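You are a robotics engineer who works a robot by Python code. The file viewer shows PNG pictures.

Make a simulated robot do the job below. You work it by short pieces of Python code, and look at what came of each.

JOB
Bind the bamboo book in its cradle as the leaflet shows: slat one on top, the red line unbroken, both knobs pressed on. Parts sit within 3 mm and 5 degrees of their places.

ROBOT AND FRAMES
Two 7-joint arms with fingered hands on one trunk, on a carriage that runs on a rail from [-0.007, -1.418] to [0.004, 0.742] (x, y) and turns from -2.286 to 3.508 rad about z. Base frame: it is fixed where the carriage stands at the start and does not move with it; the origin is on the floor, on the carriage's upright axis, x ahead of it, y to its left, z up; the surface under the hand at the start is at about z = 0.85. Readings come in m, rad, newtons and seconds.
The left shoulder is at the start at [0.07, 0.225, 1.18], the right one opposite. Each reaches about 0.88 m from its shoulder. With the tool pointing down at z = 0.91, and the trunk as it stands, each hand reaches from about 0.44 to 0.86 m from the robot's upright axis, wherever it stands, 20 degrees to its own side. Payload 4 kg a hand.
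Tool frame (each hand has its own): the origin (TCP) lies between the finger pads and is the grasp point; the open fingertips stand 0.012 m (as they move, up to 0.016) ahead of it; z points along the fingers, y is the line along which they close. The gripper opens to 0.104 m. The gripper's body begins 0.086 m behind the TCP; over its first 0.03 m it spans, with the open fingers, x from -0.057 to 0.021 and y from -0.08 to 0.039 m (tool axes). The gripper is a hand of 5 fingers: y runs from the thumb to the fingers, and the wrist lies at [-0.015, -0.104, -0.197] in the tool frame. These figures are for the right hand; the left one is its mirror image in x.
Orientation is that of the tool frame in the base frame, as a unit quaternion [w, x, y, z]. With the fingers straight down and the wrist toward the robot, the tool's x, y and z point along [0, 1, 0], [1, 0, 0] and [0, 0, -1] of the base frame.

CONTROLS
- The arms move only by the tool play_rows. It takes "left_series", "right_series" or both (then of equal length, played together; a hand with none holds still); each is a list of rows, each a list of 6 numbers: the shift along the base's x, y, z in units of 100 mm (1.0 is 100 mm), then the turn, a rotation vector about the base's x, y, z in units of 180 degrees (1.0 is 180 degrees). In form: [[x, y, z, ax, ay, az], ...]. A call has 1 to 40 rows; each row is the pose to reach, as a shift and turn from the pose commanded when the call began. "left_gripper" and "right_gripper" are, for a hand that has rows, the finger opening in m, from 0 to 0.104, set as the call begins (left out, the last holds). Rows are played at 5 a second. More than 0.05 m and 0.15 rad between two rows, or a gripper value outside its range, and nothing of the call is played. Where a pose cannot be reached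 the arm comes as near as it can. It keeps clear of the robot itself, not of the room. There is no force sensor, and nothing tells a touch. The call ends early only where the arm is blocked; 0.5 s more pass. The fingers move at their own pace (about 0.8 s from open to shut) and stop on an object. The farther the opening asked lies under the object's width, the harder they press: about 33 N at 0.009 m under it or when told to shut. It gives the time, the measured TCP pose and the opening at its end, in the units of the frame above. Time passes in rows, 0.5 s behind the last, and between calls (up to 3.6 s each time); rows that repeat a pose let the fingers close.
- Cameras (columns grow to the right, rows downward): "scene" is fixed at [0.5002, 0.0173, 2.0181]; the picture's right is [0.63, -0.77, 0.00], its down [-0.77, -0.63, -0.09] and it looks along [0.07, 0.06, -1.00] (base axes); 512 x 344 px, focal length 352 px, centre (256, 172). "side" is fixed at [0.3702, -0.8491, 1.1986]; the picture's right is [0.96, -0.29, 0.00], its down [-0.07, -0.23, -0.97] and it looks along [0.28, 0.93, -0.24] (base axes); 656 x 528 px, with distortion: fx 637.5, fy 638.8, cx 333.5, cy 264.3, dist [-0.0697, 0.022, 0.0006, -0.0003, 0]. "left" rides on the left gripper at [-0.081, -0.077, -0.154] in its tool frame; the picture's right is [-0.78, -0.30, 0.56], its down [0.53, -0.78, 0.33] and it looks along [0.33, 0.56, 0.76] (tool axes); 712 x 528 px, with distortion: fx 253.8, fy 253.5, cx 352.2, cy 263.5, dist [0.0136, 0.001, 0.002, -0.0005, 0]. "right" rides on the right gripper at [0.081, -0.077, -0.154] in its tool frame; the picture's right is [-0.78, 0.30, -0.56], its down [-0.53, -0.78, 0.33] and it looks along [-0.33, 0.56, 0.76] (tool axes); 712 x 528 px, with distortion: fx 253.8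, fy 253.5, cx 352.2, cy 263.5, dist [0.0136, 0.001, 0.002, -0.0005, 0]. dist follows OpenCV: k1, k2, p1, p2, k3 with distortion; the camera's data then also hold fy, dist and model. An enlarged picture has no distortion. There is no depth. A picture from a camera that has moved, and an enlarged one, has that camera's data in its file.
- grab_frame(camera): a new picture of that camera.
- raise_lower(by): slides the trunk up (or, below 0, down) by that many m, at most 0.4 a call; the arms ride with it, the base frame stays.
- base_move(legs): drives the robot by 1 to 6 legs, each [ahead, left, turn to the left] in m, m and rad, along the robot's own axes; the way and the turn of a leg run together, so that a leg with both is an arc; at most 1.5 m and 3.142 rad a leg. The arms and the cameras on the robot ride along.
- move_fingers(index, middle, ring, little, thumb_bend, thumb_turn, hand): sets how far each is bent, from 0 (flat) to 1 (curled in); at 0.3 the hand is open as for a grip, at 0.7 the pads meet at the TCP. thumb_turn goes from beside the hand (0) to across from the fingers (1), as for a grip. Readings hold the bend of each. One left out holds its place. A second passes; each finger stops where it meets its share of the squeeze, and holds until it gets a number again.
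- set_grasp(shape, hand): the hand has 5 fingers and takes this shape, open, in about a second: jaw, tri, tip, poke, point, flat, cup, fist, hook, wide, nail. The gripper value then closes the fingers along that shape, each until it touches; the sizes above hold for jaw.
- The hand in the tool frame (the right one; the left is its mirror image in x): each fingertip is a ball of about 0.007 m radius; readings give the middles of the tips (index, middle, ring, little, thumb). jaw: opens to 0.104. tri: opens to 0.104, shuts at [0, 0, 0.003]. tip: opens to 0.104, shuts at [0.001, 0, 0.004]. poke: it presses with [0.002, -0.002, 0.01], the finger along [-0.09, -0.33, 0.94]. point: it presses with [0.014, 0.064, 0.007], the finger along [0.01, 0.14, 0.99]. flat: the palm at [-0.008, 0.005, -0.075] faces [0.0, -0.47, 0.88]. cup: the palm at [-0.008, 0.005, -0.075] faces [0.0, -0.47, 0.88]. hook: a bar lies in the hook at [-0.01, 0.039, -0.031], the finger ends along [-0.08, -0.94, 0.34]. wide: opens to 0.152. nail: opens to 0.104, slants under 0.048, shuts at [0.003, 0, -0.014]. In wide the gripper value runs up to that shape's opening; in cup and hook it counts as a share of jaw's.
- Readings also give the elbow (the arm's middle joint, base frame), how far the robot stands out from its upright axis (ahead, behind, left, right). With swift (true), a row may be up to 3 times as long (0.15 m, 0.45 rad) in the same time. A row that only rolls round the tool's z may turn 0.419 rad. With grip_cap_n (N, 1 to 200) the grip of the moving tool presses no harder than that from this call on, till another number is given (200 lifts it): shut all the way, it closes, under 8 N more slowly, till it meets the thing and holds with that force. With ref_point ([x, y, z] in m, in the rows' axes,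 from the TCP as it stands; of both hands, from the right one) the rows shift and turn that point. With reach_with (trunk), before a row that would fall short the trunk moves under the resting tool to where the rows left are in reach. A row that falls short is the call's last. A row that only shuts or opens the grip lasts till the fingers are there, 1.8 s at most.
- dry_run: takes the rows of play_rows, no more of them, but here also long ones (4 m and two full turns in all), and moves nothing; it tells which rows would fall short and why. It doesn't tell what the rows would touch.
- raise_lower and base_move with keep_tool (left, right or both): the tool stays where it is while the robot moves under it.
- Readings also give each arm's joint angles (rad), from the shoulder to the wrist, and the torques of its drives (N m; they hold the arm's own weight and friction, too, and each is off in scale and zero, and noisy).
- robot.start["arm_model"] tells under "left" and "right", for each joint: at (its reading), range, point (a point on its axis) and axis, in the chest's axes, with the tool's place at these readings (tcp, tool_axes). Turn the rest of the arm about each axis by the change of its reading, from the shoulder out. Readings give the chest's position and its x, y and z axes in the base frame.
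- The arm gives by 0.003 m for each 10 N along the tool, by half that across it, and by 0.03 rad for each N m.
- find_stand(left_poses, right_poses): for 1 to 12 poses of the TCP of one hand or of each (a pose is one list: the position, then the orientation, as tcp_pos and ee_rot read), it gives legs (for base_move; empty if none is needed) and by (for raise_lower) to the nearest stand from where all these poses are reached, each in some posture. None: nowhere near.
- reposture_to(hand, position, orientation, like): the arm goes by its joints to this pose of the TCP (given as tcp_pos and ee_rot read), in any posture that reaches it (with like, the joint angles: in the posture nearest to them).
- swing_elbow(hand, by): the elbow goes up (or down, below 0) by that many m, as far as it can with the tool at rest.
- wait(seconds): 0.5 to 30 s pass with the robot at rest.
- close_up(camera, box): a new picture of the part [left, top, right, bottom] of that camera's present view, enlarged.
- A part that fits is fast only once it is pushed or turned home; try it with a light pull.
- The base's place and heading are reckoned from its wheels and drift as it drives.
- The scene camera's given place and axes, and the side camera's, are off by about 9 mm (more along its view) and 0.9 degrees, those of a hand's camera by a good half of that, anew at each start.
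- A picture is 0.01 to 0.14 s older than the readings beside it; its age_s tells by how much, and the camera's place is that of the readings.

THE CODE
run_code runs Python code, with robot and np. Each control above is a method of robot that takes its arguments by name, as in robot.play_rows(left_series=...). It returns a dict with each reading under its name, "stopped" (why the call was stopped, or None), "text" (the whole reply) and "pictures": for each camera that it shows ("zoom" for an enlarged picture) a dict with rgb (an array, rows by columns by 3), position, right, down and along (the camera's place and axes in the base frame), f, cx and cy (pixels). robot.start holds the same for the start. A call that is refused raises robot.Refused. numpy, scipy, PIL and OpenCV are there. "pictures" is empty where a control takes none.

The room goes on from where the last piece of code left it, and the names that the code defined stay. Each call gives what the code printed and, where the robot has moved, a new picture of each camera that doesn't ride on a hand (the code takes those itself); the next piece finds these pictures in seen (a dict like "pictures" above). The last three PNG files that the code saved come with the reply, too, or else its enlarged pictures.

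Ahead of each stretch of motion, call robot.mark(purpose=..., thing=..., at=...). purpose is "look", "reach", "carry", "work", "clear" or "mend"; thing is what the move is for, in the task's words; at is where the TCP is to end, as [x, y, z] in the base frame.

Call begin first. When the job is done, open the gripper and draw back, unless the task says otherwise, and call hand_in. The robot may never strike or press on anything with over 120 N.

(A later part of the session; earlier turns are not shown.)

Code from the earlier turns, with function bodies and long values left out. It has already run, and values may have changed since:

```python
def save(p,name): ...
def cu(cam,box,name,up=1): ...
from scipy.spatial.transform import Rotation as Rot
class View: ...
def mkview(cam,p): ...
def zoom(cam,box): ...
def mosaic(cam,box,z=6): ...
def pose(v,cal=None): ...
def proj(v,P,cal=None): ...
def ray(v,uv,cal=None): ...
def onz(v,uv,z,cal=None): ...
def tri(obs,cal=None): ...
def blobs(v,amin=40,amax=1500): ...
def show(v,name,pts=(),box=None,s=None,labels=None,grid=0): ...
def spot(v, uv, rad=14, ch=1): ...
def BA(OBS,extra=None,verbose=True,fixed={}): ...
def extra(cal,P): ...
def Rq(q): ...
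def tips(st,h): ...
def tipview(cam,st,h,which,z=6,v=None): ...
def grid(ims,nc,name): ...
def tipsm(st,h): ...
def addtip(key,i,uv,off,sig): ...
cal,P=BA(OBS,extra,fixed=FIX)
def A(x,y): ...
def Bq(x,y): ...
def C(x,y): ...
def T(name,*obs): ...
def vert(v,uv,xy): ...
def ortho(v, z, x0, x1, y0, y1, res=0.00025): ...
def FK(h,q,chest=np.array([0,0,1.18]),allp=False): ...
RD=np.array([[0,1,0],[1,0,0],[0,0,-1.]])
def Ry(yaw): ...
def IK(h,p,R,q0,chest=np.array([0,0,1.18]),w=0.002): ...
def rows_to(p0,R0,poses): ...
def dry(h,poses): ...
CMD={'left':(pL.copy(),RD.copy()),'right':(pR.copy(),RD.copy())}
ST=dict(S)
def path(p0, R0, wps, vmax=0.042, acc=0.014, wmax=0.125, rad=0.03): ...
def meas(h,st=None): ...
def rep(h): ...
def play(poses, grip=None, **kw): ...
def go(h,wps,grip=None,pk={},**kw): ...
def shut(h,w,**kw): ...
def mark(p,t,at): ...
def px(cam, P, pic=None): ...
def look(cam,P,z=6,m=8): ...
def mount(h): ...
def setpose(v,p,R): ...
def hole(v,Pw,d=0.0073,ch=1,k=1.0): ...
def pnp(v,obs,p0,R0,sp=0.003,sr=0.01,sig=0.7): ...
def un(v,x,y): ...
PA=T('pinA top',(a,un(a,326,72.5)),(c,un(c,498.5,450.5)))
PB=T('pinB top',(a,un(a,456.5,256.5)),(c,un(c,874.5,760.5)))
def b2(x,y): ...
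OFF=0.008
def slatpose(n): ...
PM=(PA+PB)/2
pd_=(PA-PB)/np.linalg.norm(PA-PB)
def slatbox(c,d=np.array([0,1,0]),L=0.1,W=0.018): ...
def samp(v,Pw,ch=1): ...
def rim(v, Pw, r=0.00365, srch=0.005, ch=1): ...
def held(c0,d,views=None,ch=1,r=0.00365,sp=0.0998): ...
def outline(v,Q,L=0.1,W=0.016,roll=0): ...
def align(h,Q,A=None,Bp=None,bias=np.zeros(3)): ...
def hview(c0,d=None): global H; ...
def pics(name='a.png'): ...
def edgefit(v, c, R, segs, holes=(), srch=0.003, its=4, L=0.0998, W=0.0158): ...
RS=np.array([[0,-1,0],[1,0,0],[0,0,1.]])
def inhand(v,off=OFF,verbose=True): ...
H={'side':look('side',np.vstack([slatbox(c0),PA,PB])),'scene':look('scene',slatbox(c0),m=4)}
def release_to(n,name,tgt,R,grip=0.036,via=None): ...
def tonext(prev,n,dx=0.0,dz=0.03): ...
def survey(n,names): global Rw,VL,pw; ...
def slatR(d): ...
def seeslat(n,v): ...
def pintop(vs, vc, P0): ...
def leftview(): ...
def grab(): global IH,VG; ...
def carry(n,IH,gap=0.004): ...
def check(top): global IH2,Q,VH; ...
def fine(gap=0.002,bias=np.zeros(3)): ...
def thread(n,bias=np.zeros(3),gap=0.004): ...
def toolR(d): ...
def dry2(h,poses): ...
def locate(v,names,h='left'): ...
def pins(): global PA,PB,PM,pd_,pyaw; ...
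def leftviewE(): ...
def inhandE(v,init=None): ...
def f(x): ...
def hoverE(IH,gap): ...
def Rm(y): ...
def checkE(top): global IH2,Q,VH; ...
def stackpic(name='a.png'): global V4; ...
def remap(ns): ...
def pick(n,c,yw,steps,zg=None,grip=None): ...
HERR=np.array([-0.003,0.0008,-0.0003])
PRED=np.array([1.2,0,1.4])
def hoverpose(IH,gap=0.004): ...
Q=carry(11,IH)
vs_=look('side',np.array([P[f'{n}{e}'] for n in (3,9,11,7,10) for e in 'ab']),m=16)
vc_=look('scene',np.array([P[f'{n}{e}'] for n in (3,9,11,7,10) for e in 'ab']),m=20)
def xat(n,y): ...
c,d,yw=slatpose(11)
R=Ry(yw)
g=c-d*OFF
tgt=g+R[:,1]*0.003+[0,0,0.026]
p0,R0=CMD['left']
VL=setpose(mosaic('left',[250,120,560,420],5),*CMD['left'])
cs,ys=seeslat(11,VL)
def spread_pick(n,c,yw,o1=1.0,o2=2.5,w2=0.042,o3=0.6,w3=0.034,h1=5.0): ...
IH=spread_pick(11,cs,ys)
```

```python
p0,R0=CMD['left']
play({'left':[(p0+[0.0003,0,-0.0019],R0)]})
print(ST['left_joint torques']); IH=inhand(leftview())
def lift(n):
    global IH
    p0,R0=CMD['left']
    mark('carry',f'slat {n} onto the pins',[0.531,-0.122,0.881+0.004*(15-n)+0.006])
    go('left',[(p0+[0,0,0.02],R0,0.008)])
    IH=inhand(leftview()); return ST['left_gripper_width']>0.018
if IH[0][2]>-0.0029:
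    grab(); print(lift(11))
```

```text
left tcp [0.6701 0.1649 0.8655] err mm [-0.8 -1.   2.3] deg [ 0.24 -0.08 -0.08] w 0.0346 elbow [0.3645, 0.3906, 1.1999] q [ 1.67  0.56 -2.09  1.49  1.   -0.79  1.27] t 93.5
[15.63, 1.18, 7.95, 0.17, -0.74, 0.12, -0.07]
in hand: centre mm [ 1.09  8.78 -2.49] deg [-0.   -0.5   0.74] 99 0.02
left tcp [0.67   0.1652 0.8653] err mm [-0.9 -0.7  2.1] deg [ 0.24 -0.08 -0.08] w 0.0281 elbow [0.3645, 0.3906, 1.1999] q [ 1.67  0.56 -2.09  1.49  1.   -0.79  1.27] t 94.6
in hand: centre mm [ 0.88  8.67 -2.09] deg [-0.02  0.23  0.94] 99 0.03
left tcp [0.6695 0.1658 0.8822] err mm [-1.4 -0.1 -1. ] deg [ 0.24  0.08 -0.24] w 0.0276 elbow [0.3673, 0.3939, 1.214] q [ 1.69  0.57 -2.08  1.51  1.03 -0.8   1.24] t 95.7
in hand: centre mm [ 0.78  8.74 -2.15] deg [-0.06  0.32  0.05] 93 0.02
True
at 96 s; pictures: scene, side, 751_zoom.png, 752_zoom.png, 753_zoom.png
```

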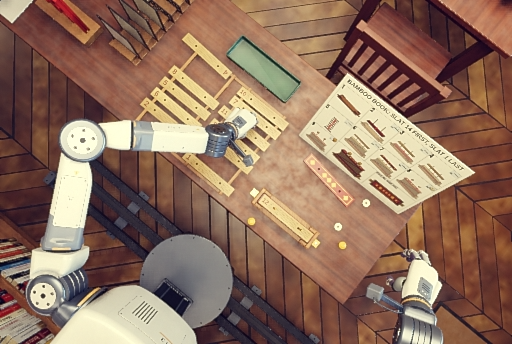

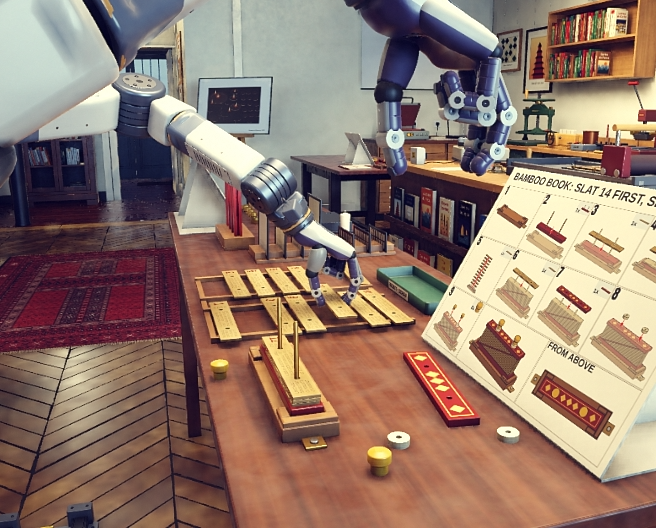

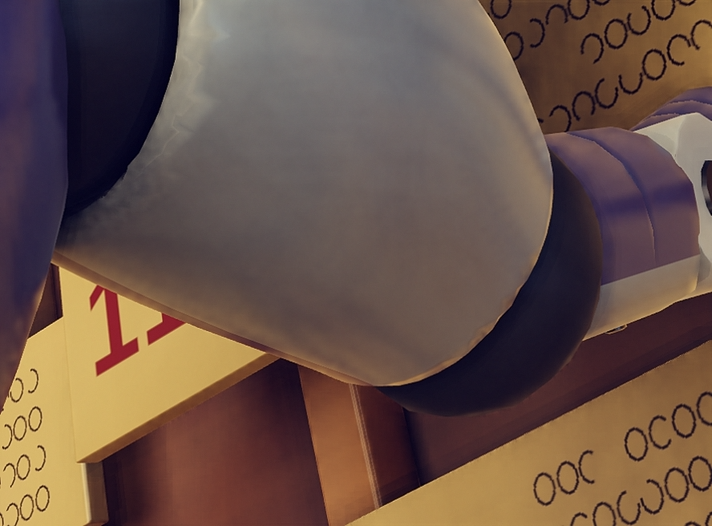

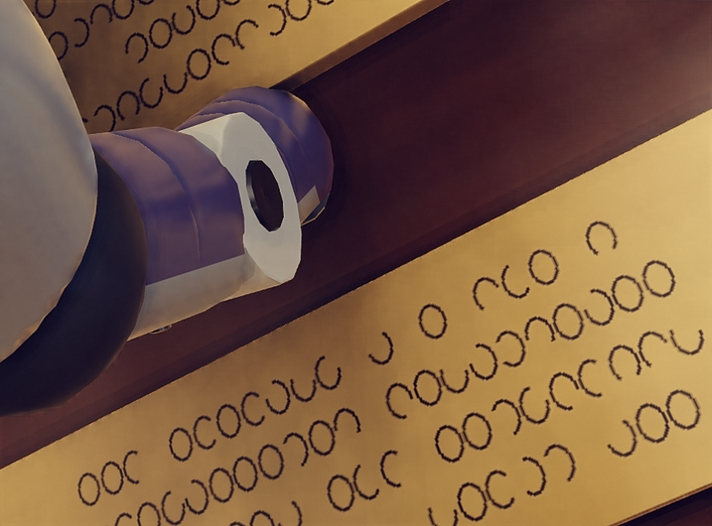

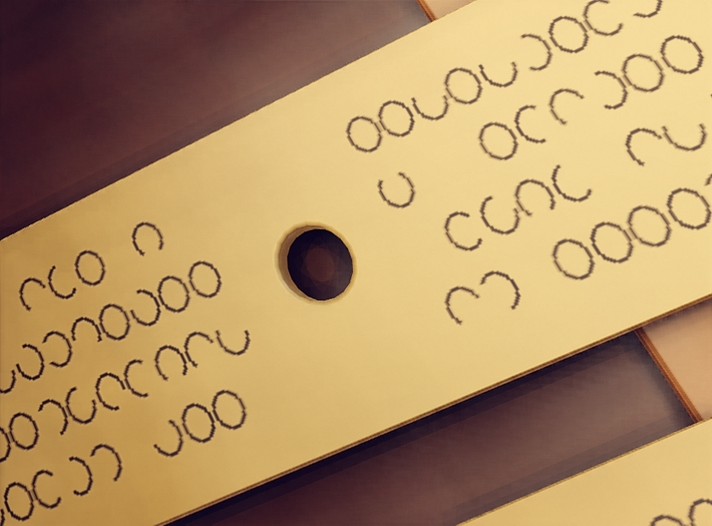

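```python
def hoverpose(IH,gap=0.004):
    c,Rn=IH; Dm=slatR(pd_)@slatR(Rn[:,0]).T; top=np.array([PM[0],PM[1],PM[2]+0.004+gap])
    return top-Dm@c-HERR,Dm@RD,top
def carry(n,IH,gap=0.0045):
    p0,R0=CMD['left']; hov,Rh,top=hoverpose(IH,gap); u=(hov-p0)*[1,1,0]
    go('left',[(np.array([p0[0]+u[0]*0.05,p0[1]+u[1]*0.05,0.93]),R0,None,0.03),(np.array([p0[0]+u[0]*0.3,p0[1]+u[1]*0.3,1.007]),R0,None,0.06),(hov+[0,0,0.032],Rh,None,0.016),(hov,Rh,0.009)])
    return check(top)
def errs(): return np.array([Q[0]-PA,Q[1]-PB])[:,:2]
def place(n):
    global Q
    Q=carry(n,IH)
    if ST['left_gripper_width']<0.018: print('EMPTY'); return False
    for it in range(3):
        e=np.linalg.norm(errs(),axis=1).max()
        if e>0.005 or abs(Q[0,2]-Q[1,2])>0.005: print('ODD'); return False
        if e<(0.0007 if it==0 else 0.001): break
        Q=fine(0.002)
    else: print('NOT ALIGNED'); return False
    return thread(n,bias=np.append(-errs().mean(0)*0.5,0))
ok=place(11); print(ok)
```

```text
left tcp [ 0.5284 -0.1232  0.9748] err mm [-1.6 -0.2  0.6] deg [ 0.17 -0.08 -0.04] w 0.0276 elbow [0.3992, 0.1969, 1.268] q [ 1.84 -0.03 -1.89  1.61  1.16 -1.3   1.74] t 99.2
holes [ 0.5292 -0.0634  0.9723] [ 0.5275 -0.1631  0.9728] n 4 res 2.08 vs pins mm [0.68 0.33 9.05] [0.25 0.19 9.53]
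in hand: centre mm [ 0.62  8.71 -1.6 ] deg [0.07 0.46 0.1 ] 93 0.03
hand err mm [-2.38  1.09 -0.06] yaw -0.3
correct mm [-0.46 -0.26  0.  ] deg [ 0.27 -0.    0.25]
left tcp [ 0.5289 -0.1239  0.9708] err mm [-0.6 -0.6 -0. ] deg [-0.18  0.   -0.13] w 0.0278 elbow [0.4004, 0.1956, 1.2683] q [ 1.83 -0.03 -1.89  1.61  1.16 -1.3   1.75] t 99.8
holes [ 0.5284 -0.0632  0.9695] [ 0.5276 -0.163   0.9696] n 4 res 1.25 vs pins mm [-0.11  0.53  6.22] [0.34 0.3  6.41]
in hand: centre mm [ 0.69  8.78 -2.01] deg [0.47 0.06 0.48] 92 0.03
hand err mm [-2.34  1.43  0.67] yaw -0.41
left tcp [ 0.5288 -0.1233  0.9588] err mm [-0.7  0.2 -0.7] deg [-0.18  0.   -0.13] w 0.0279 elbow [0.4044, 0.1996, 1.2472] q [ 1.76 -0.02 -1.86  1.61  1.09 -1.34  1.74] t 101.1
  no hole side 0 [12.3247  0.0035  0.0003]
holes [ 0.5278 -0.0641  0.972 ] [ 0.5256 -0.1627  0.957 ] n 3 res 10.81 vs pins mm [-0.69 -0.34  8.78] [-1.66  0.63 -6.28]
in hand: centre mm [ 0.54  8.82 -0.85] deg [ 6.22  0.42 -0.12] 95 0.02
hand err mm [-3.42  1.33  5.77] yaw -0.62
NOT THROUGH
False
at 101 s; pictures: scene, side, a.png
```

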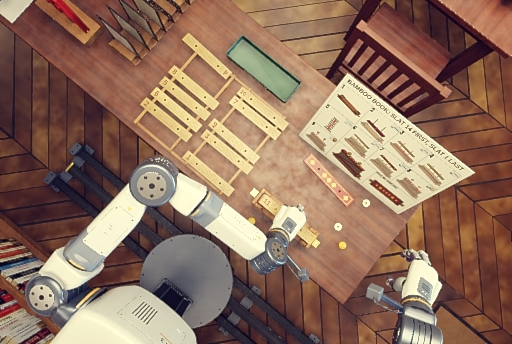

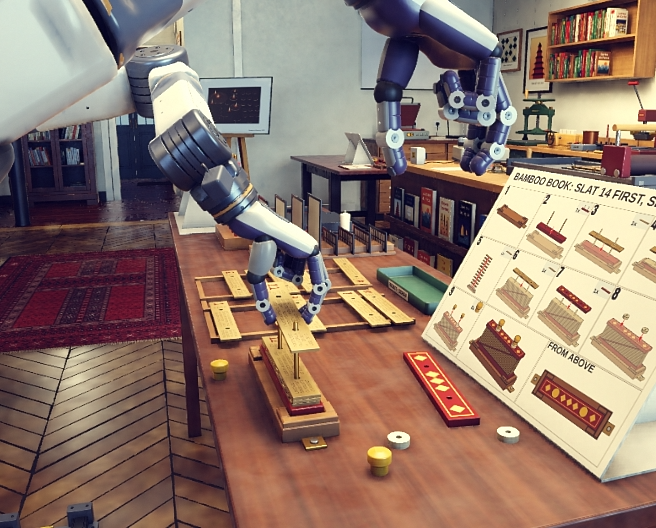

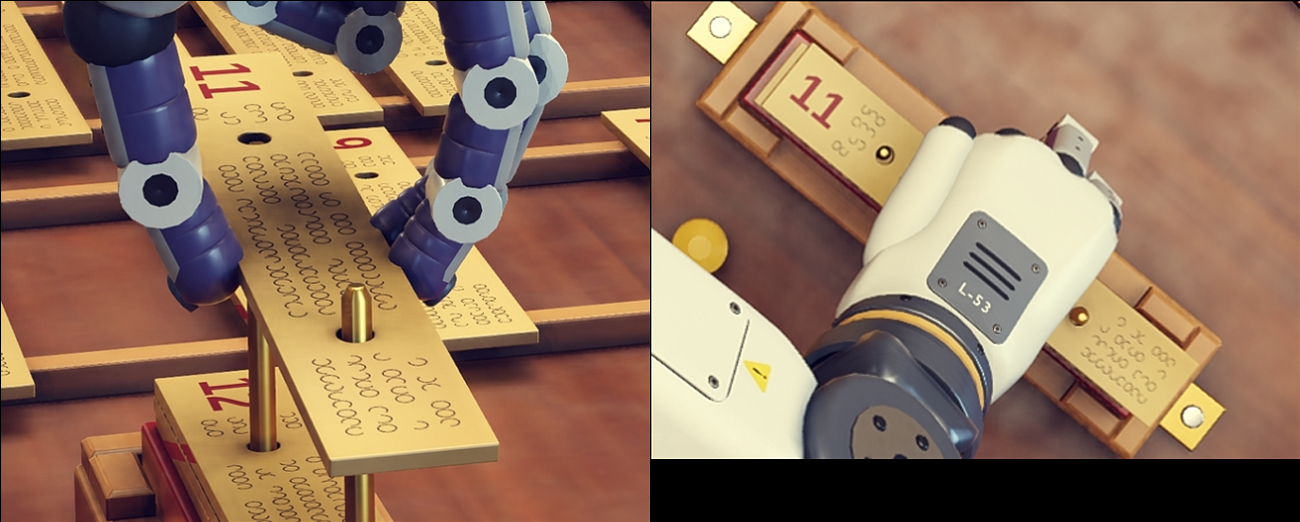

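```python
def zoomat(names_pts,name,r=45,s=6):
    grid([show(H[k],None,box=np.concatenate([proj(H[k],p)-r,proj(H[k],p)+r]),s=s) for k in('side','scene') for p in names_pts],len(names_pts),name)
zoomat((PA,PB),'a.png')
for P0 in (PA,PB):
    q=P0
    for i in range(3): q,a=pintop(None,H['scene'],q)
    print(((q-[0.0002,0,0]-P0)*1000).round(2),a)
c,R=IH2; p,Rc=CMD['left']
for sg in (1,-1): print('by hand cam',((p+HERR+Rc@RD.T@(c+R[:,0]*0.0499*sg))-(PA if sg>0 else PB))*1000)
for P0 in (PA+[0,0,0.0015],PB-[0,0,0.01]):
    x=rim(H['scene'],P0); print((onz(H['scene'],x[0],P0[2])-P0)*1000)
```

```text
[-0.08  0.06  0.  ] 28.3125
[-0.02 -0.02  0.  ] 29.4375
by hand cam [-0.8011 -0.6092  0.8797]
by hand cam [ -0.7095  -0.1545 -10.5037]
[-0.5062 -0.8855  0.    ]
[-0.2001 -0.2864  0.    ]
at 101 s; pictures: a.png
```

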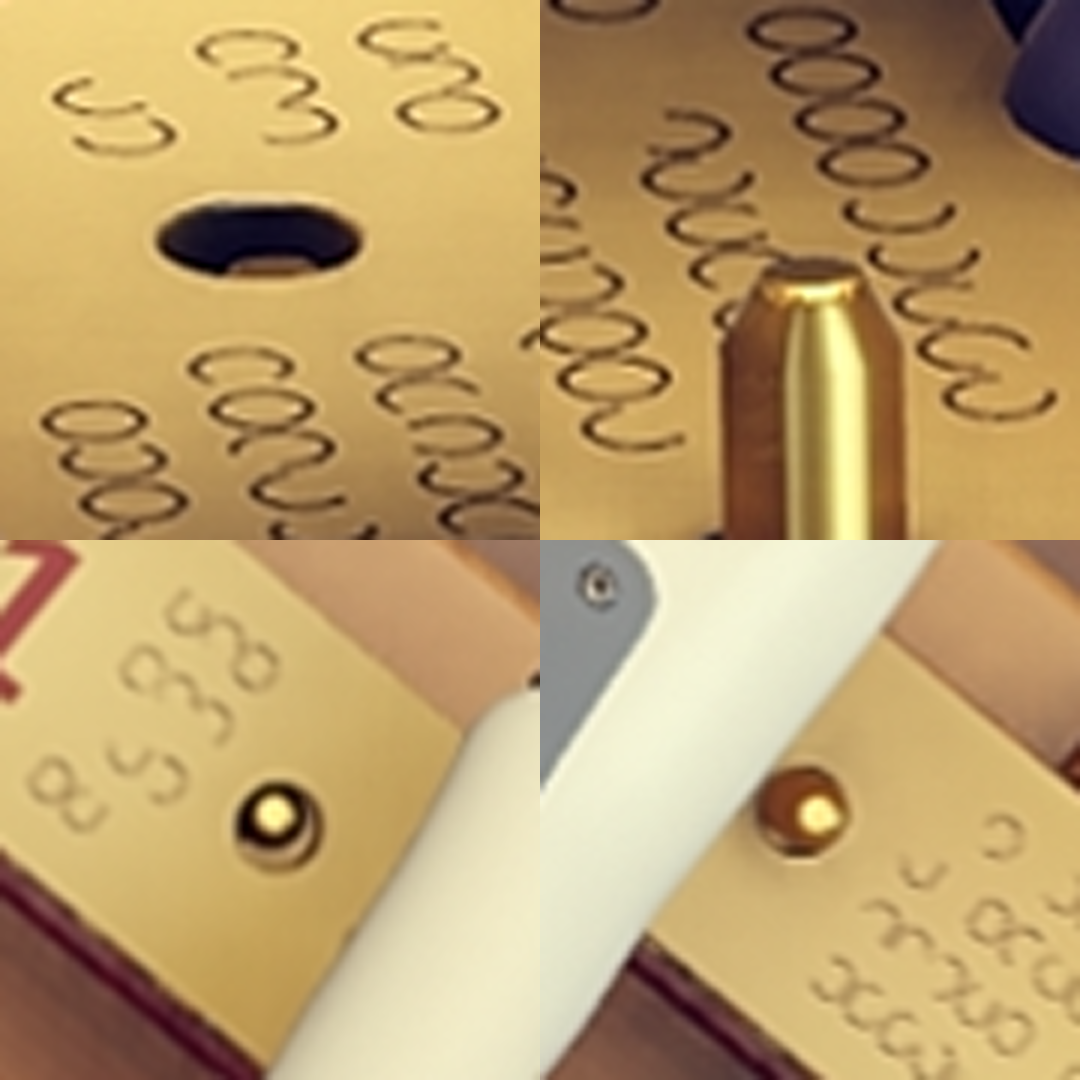

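```python
mark('mend','slat 11, caught on a pin tip',CMD['left'][0])
p0,R0=CMD['left']; sh=np.array([0.0009,0.0009,0])
play({'left':[(p0+sh*0.6+[0,0,0.001],R0),(p0+sh+[0,0,0.001],R0),(p0+sh+[0,0,-0.001],R0),(p0+sh+[0,0,-0.003],R0)]},grip_cap_n=20)
Q=check(np.array([PM[0],PM[1],0.9555]))
```

```text
left tcp [ 0.5292 -0.1222  0.9561] err mm [-1.2  0.4 -0.4] deg [-0.09 -0.08 -0.13] w 0.025 elbow [0.4059, 0.2006, 1.2434] q [ 1.75 -0.02 -1.86  1.61  1.08 -1.33  1.74] t 102.2
holes [ 0.5286 -0.0632  0.9553] [ 0.5279 -0.163   0.9559] n 4 res 1.39 vs pins mm [ 0.11  0.52 -7.92] [ 0.62  0.35 -7.39]
in hand: centre mm [ 0.83  8.85 -2.24] deg [-0.25 -0.12  0.31] 93 0.02
hand err mm [-3.07  0.68  1.24] yaw -0.21
at 102 s; pictures: scene, side, a.png
```

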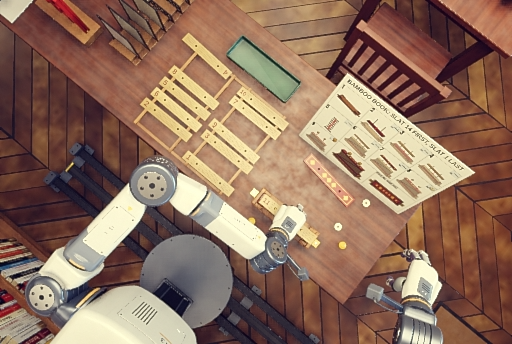

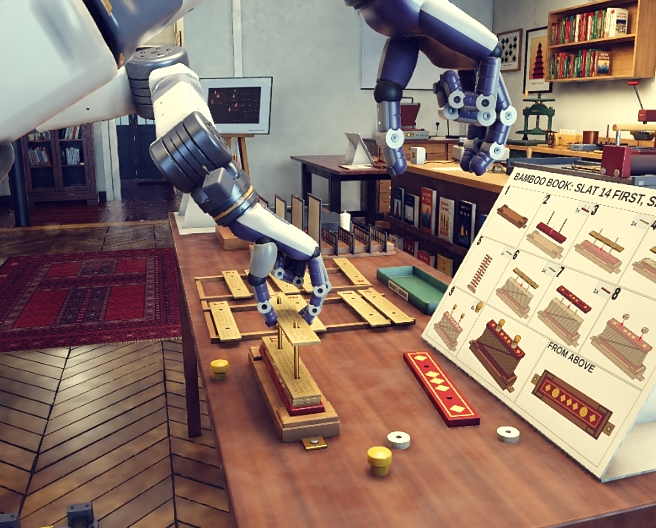

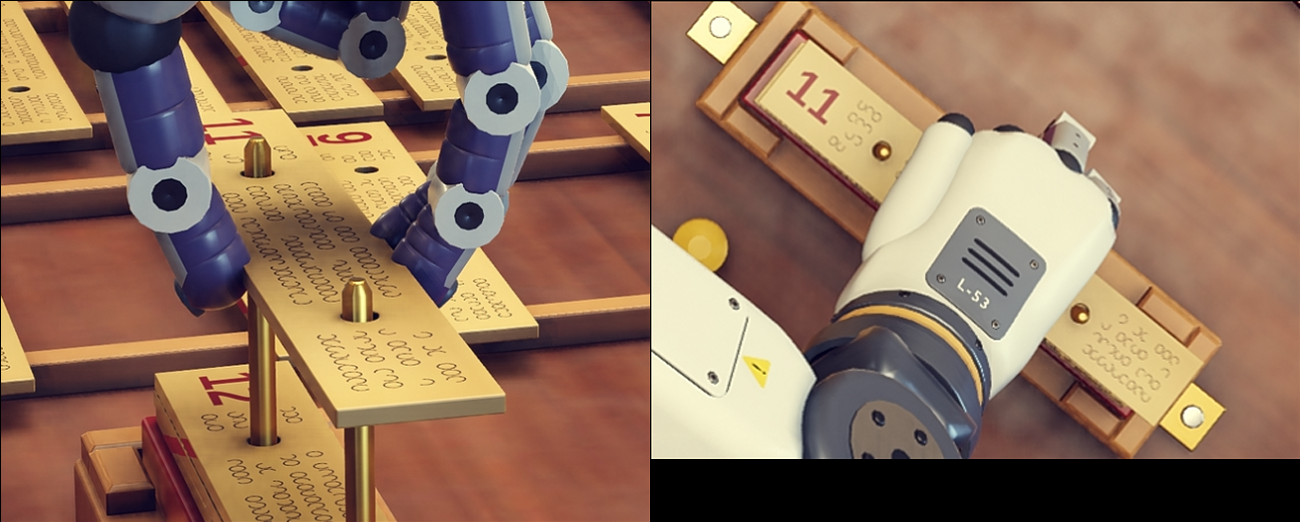

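```python
mark('carry','slat 11 down the pins',[0.530,-0.123,0.903])
p0,R0=CMD['left']; zt=Q.mean(0)[2]
go('left',[(p0+[-0.0002,-0.0003,0.901-zt],R0,0.012)])
IH2=inhand(leftview())
remap([3,9,7,10])
for a_,b_ in((3,9),(7,10)): print(a_,b_,round((xat(b_,0.163)-xat(a_,0.163))*1000-31.6,1))
if abs(np.degrees(Rot.from_matrix(IH2[1]@RS.T).as_rotvec())[0])<3:
    tonext(11,10,0.007); stackpic(); pins()
    VL=setpose(mosaic('left',[250,120,560,420],5),*CMD['left']); cs,ys=seeslat(10,VL); print(ys,slatpose(10)[2]); show(VL,'b.png')
```

```text
left tcp [ 0.5292 -0.1224  0.9015] err mm [-1.   0.5 -0.4] deg [-0.18  0.   -0.13] w 0.025 elbow [0.4096, 0.1995, 1.1963] q [ 1.62 -0.02 -1.88  1.58  0.95 -1.33  1.76] t 103.8
in hand: centre mm [ 0.78  8.86 -2.03] deg [0.03 0.3  0.48] 92 0.05
3 [ 0. -0.] [-0.  0.]
9 [-3.1  0.3] [-3.3  0.4]
7 [4.9 0. ] [4.1 0.1]
10 [-0. -0.] [0. 0.]
3 9 10.4
7 10 8.8
left tcp [0.7708 0.1636 0.8946] err mm [-0.2  1.3 -0.9] deg [0.16 0.16 0.02] w 0.0362 elbow [0.3936, 0.3305, 1.1645] q [ 1.52  0.37 -1.81  0.95  1.23 -0.83  0.79] t 108.7
pin [ 0.5287 -0.0635  0.9632] moved mm [0.18 0.25 0.  ] 30.8
pin [ 0.5277 -0.1631  0.9632] moved mm [0.44 0.23 0.  ] 33.3
raw dz mm -0.5 tilt [ 0.03 -0.94 -0.03] 99 0.02
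slat seen at [0.7662 0.1702 0.8631] vs map mm [ 2.18 -0.1  -0.15]
-0.29710500663364015 -0.267742567019893
at 109 s; pictures: scene, side, a.png, b.png
```

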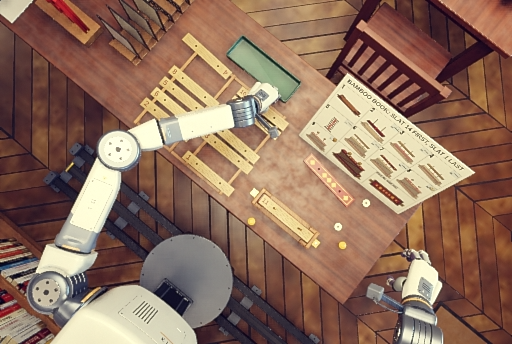

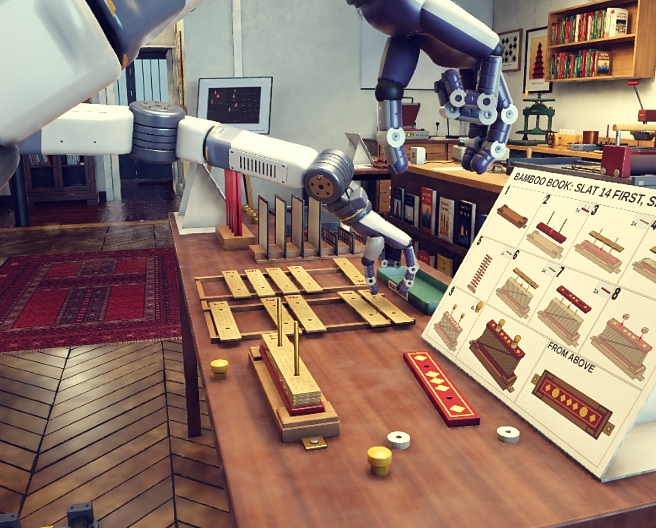

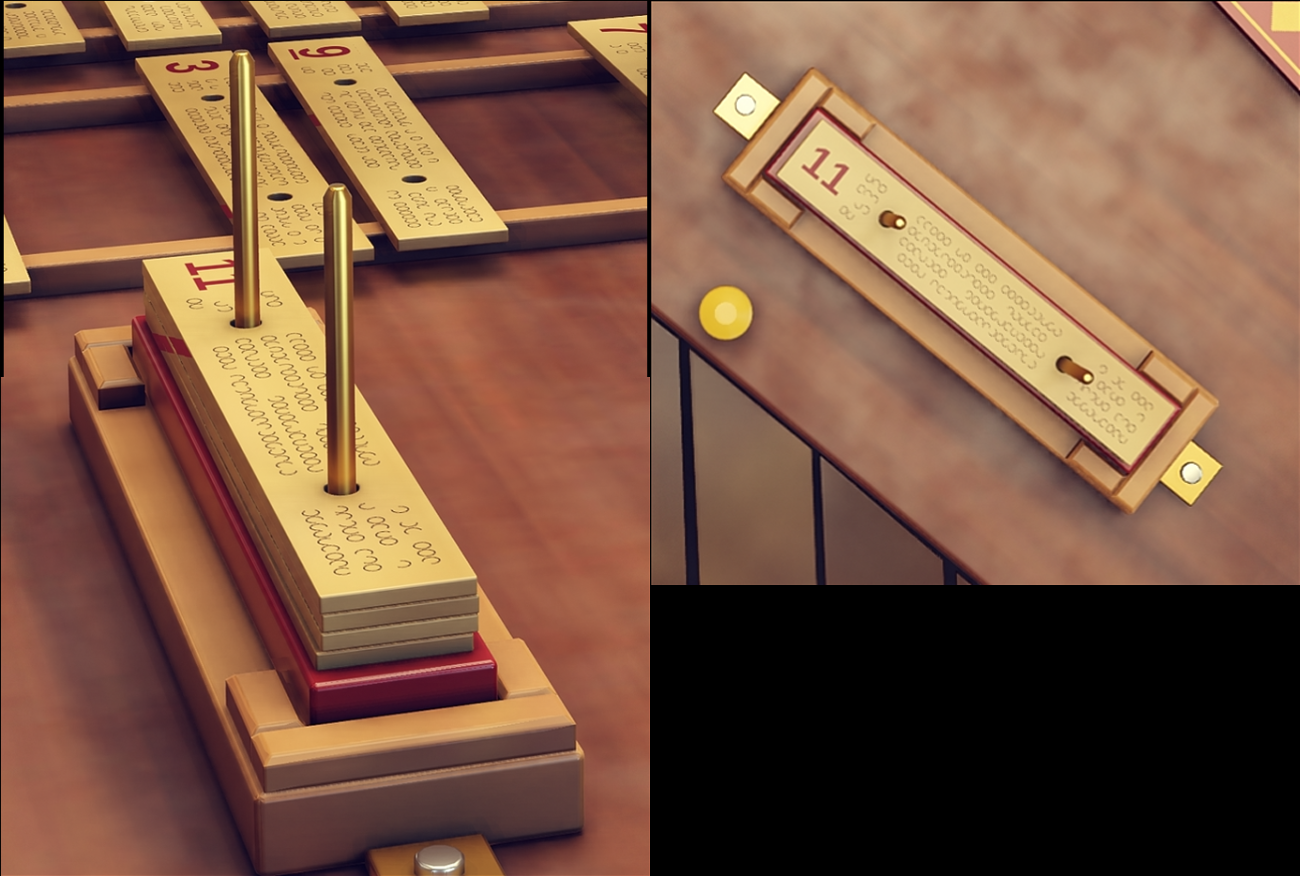

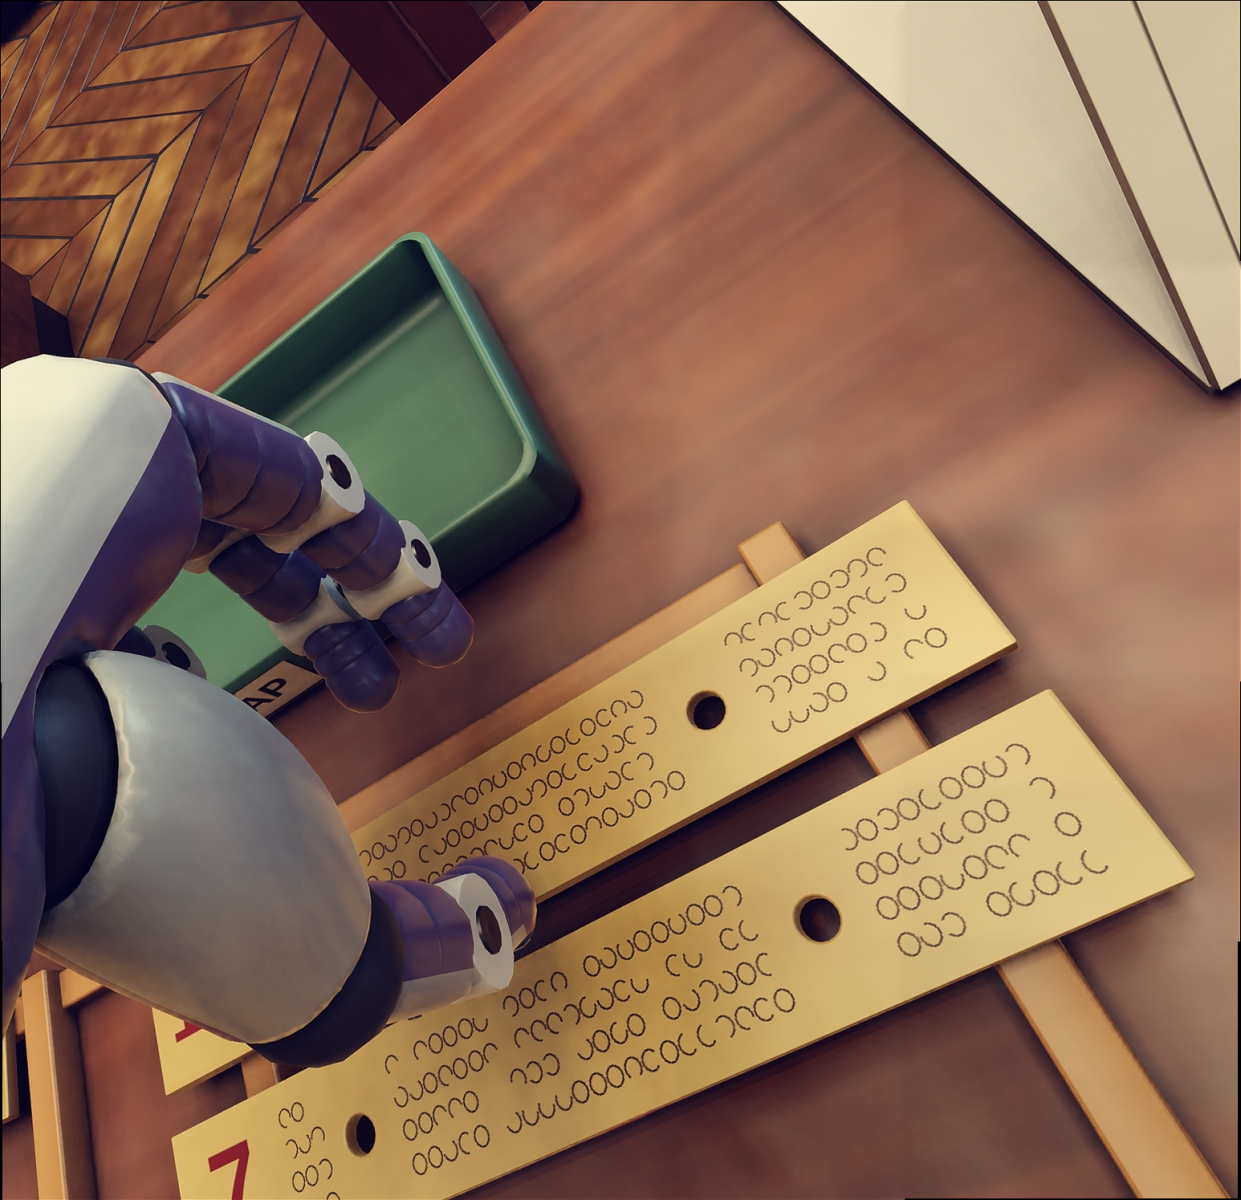

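```python
v=pick(10,cs,ys,[(7.5,8.4),(2,7.2),(-2,5.7),(-14.5,5.4),(-12.7,0)],zg=cs[2]+0.0014)
print(ST['left_joint torques']); show(look('side',tips(ST,'left')[[0,1,4]],m=12),'b.png'); show(v,'a.png')
```

```text
left tcp [0.7525 0.1625 0.8651] err mm [-0.9  0.2  0.6] deg [0.08 0.24 0.05] w 0.0363 elbow [0.3882, 0.3419, 1.1534] q [ 1.48  0.41 -1.82  1.03  1.14 -0.81  0.89] t 111.6
in hand: centre mm [ 1.34  8.93 -2.49] deg [ 0.05 -0.92 -1.23] 99 0.02
[19.15, 0.97, 8.41, 0.3, -0.59, 0.4, -0.22]
at 112 s; pictures: scene, side, b.png, a.png
```

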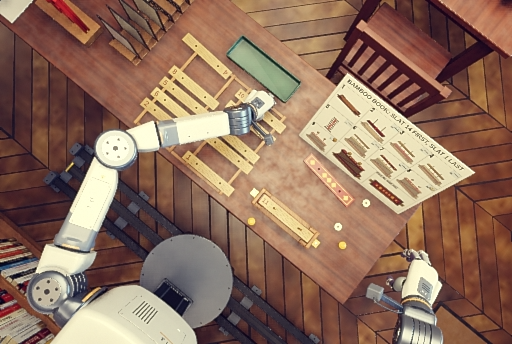

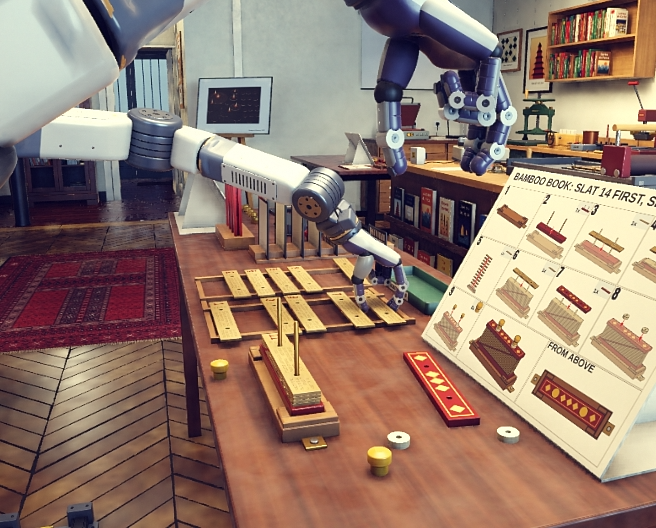

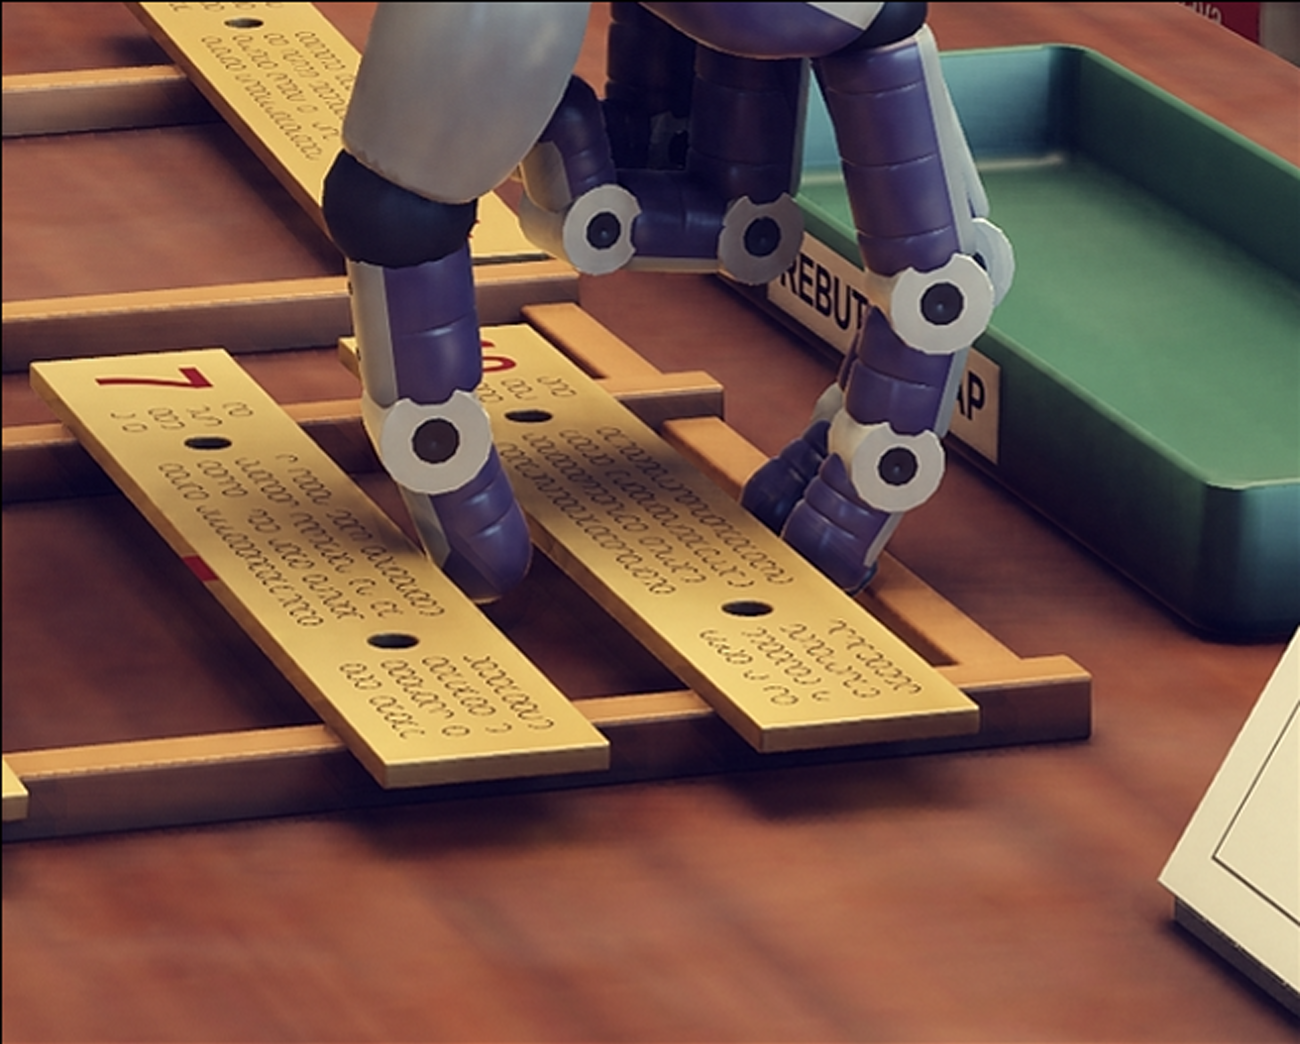

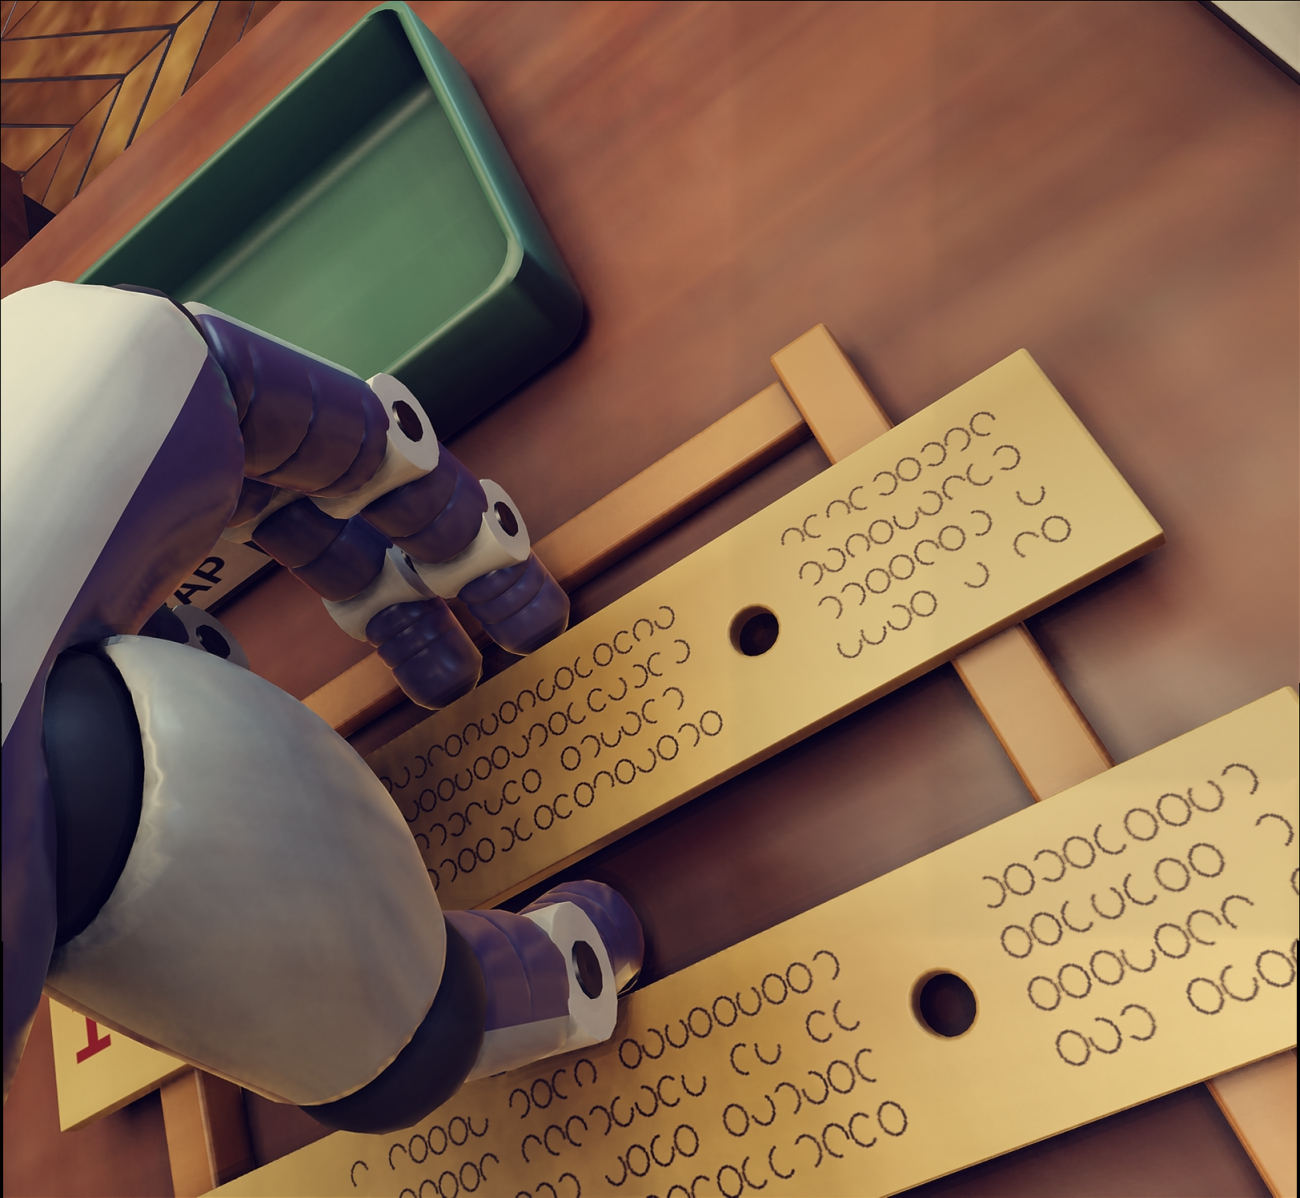

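```python
STEADY=np.array([-0.0029,0.0007])
def check(top):
    global Q,IH2,VH,HE
    hview(top); Q=held(top,pd_); VH=leftview(); IH2=inhand(VH); pics()
    c,R=IH2; p,Rc=CMD['left']; d=Q[0]-Q[1]; HE=Q.mean(0)-(p+Rc@RD.T@c)
    print('hand err mm',(HE*1000).round(2),'yaw',round(np.degrees(np.arctan2(-d[0],d[1])-np.arctan2(-(Rc@RD.T@R)[0,0],(Rc@RD.T@R)[1,0])),2))
    return Q
def pitch(I): return np.degrees(Rot.from_matrix(I[1]@RS.T).as_rotvec())[0]
def thread(n,gap=0.004):
    p0,R0=CMD['left']; zt=Q.mean(0)[2]; z1=PM[2]-0.005; pit=pitch(IH2)
    e=errs(); b=np.append(-e.mean(0)+0.7*(HE[:2]-STEADY),0)
    R1=Rot.from_euler('z',(e[0,0]-e[1,0])/0.1*0.7).as_matrix()@R0; print('bias mm',(b*1000).round(2))
    go('left',[(p0+b*0.8+[0,0,PM[2]+0.004-zt],R1,0.002,0.001),(p0+b+[0,0,z1-zt],R1,0.0025)],grip_cap_n=18)
    Q1=check(np.array([PM[0],PM[1],z1]))
    if abs(pitch(IH2)-pit)>2.5 or Q1[:,2].max()>PM[2]-0.001: print('NOT THROUGH'); return False
    return down(n,gap)
def down(n,gap=0.004):
    p0,R0=CMD['left']; z2=0.881+0.004*(15-n)+gap; zt=Q.mean(0)[2]
    go('left',[(p0+np.append(-errs().mean(0)*0.5,z2-zt),R0,0.012)])
    I=inhand(leftview()); return abs(pitch(I))<4
def place(n):
    global Q
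    Q=carry(n,IH)
    if ST['left_gripper_width']<0.018: print('EMPTY'); return False
    for it in range(3):
        e=np.linalg.norm(errs(),axis=1).max()
        if e>0.005 or abs(Q[0,2]-Q[1,2])>0.005: print('ODD'); return False
        if e<0.0011 and abs(errs()[0,0]-errs()[1,0])<0.0008: break
        Q=fine(0.002)
    else: print('NOT ALIGNED'); return False
    return thread(n)
grab()
ok=lift(10) and place(10); print(ok)
```

```text
left tcp [0.7524 0.1625 0.8647] err mm [-1.   0.2  0.2] deg [0.16 0.16 0.05] w 0.0279 elbow [0.3903, 0.3407, 1.1513] q [ 1.48  0.41 -1.82  1.03  1.14 -0.81  0.89] t 112.9
in hand: centre mm [ 0.28  9.11 -1.98] deg [ 0.05 -0.58 -0.66] 99 0.04
left tcp [0.7531 0.1621 0.8843] err mm [-0.3 -0.2 -0.2] deg [0.16 0.16 0.05] w 0.0278 elbow [0.3887, 0.3436, 1.1615] q [ 1.51  0.42 -1.81  1.06  1.15 -0.84  0.88] t 114.0
in hand: centre mm [ 0.35  8.96 -2.04] deg [ 0.95 -0.   -1.25] 99 0.04
left tcp [ 0.5301 -0.1227  0.9747] err mm [-0.8  0.3  0.5] deg [ 0.29 -0.01 -0.04] w 0.0273 elbow [0.4054, 0.2075, 1.2347] q [ 1.73  0.01 -1.77  1.61  1.07 -1.41  1.71] t 117.7
holes [ 0.5303 -0.0627  0.9729] [ 0.5271 -0.1625  0.9733] n 4 res 2.18 vs pins mm [1.66 0.72 9.61] [-0.6   0.59 10.1 ]
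in hand: centre mm [ 0.19  9.27 -1.59] deg [ 0.99 -0.24 -2.43] 93 0.05
hand err mm [-2.32  1.14  0.61] yaw -0.12
correct mm [-0.53 -0.65  0.  ] deg [ 0.27 -0.    1.3 ]
left tcp [ 0.5304 -0.1216  0.97  ] err mm [-0.2  2.  -0.3] deg [-0.06  0.08 -0.04] w 0.0273 elbow [0.4082, 0.2052, 1.2306] q [ 1.72 -0.   -1.77  1.6   1.06 -1.42  1.73] t 118.7
holes [ 0.5291 -0.063   0.9679] [ 0.5277 -0.1628  0.9684] n 4 res 1.77 vs pins mm [0.43 0.47 4.7 ] [-0.01  0.29  5.17]
in hand: centre mm [ 0.37  9.26 -2.14] deg [ 0.62 -0.35 -2.51] 94 0.03
hand err mm [-2.31  1.47  0.1 ] yaw -0.29
bias mm [0.2  0.16 0.  ]
left tcp [ 0.5308 -0.1227  0.9605] err mm [-0.   0.7  0.1] deg [ 0.02  0.   -0.05] w 0.0253 elbow [0.405, 0.2026, 1.2264] q [ 1.7  -0.01 -1.78  1.6   1.05 -1.42  1.74] t 120.1
holes [ 0.528  -0.0632  0.9582] [ 0.5279 -0.1629  0.9595] n 4 res 1.78 vs pins mm [-0.66  0.27 -5.07] [ 0.27  0.18 -3.73]
in hand: centre mm [ 0.23  9.42 -2.16] deg [ 0.26 -0.2  -2.11] 95 0.02
hand err mm [-2.74  1.01  0.72] yaw -0.08
left tcp [ 0.53   -0.1235  0.9063] err mm [-0.9  0.1 -0.3] deg [-0.06  0.08  0.11] w 0.0248 elbow [0.4077, 0.1959, 1.1926] q [ 1.63 -0.03 -1.86  1.57  0.97 -1.36  1.8 ] t 121.6
in hand: centre mm [  8.6    8.76 -11.4 ] deg [-0.4   0.53 -2.51] 25 0.37
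True
at 122 s; pictures: scene, side, a.png
```

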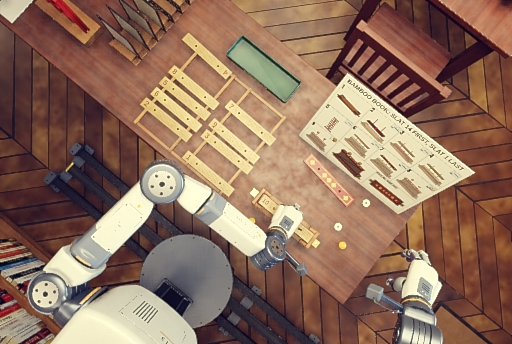

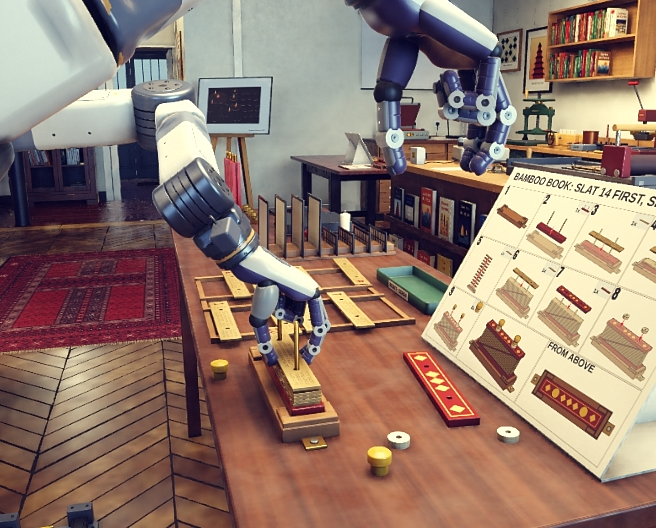

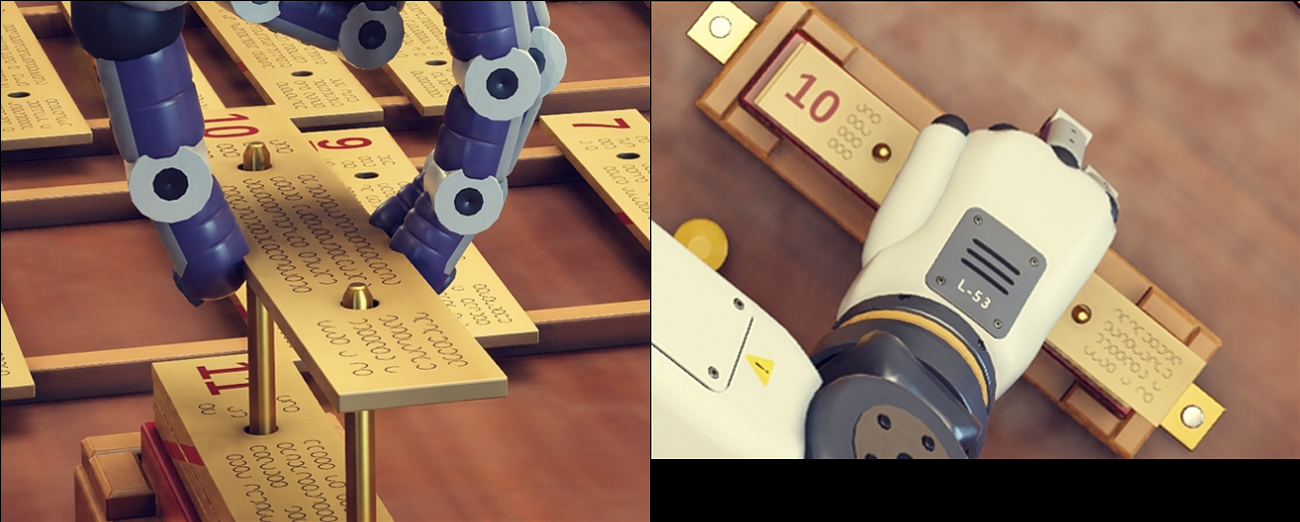

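```python
def sidepic(n,name='c.png'):
    c0=np.array([PM[0],PM[1],0.881+0.004*(15-n)]); v=look('side',np.vstack([slatbox(c0),PA,PB])); show(v,name,s=1.0)
sidepic(10)
def remap(ns,srch=0.008,shift=0):
    pts=np.array([P[f'{n}{e}'] for n in ns for e in 'ab']); v=look('scene',pts,m=14)
    for n in ns:
        out=[]
        for e in 'ab':
            x=rim(v,P[f'{n}{e}']+[shift,0,0],srch=srch)
            if x is None or x[1]<60 or abs(x[2]-0.00365)>0.0004: out.append('hidden'); continue
            q=onz(v,x[0],P[f'{n}{e}'][2]); out.append(((q-P[f'{n}{e}'])*1000)[:2].round(1)); P[f'{n}{e}']=q
        print(n,*out)
remap([7],0.014,-0.022); remap([3,9])
def nextslat(prev,n,dx):
    global VL,cs,ys
    tonext(prev,n,dx); stackpic(); pins()
    VL=setpose(mosaic('left',[250,120,560,420],5),*CMD['left']); cs,ys=seeslat(n,VL); print(ys,slatpose(n)[2])
nextslat(10,9,0.008); show(VL,'b.png',s=0.5)
```

```text
7 [-21.7   0.8] [-24.9   0.8]
3 [ 0.  -0.1] [ 0. -0.]
9 [-0. -0.] [-0. -0.]
left tcp [0.6253 0.1677 0.8965] err mm [-1.3  0.9  1. ] deg [ 0.16 -0.   -0.01] w 0.0353 elbow [0.3406, 0.4304, 1.1875] q [ 1.62  0.71 -1.9   1.72  0.93 -0.98  1.25] t 126.2
pin [ 0.5281 -0.0635  0.9632] moved mm [-0.53 -0.04  0.  ] 31.4
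pin [ 0.5278 -0.1646  0.9632] moved mm [ 0.11 -1.55  0.  ] 80.3
raw dz mm -0.51 tilt [ 0.12 -0.94  0.03] 99 0.04
slat seen at [0.6204 0.1745 0.8631] vs map mm [ 1.55 -0.62 -0.15]
-1.7420313252243056 -1.769195860267641
at 126 s; pictures: scene, side, c.png, a.png, b.png
```

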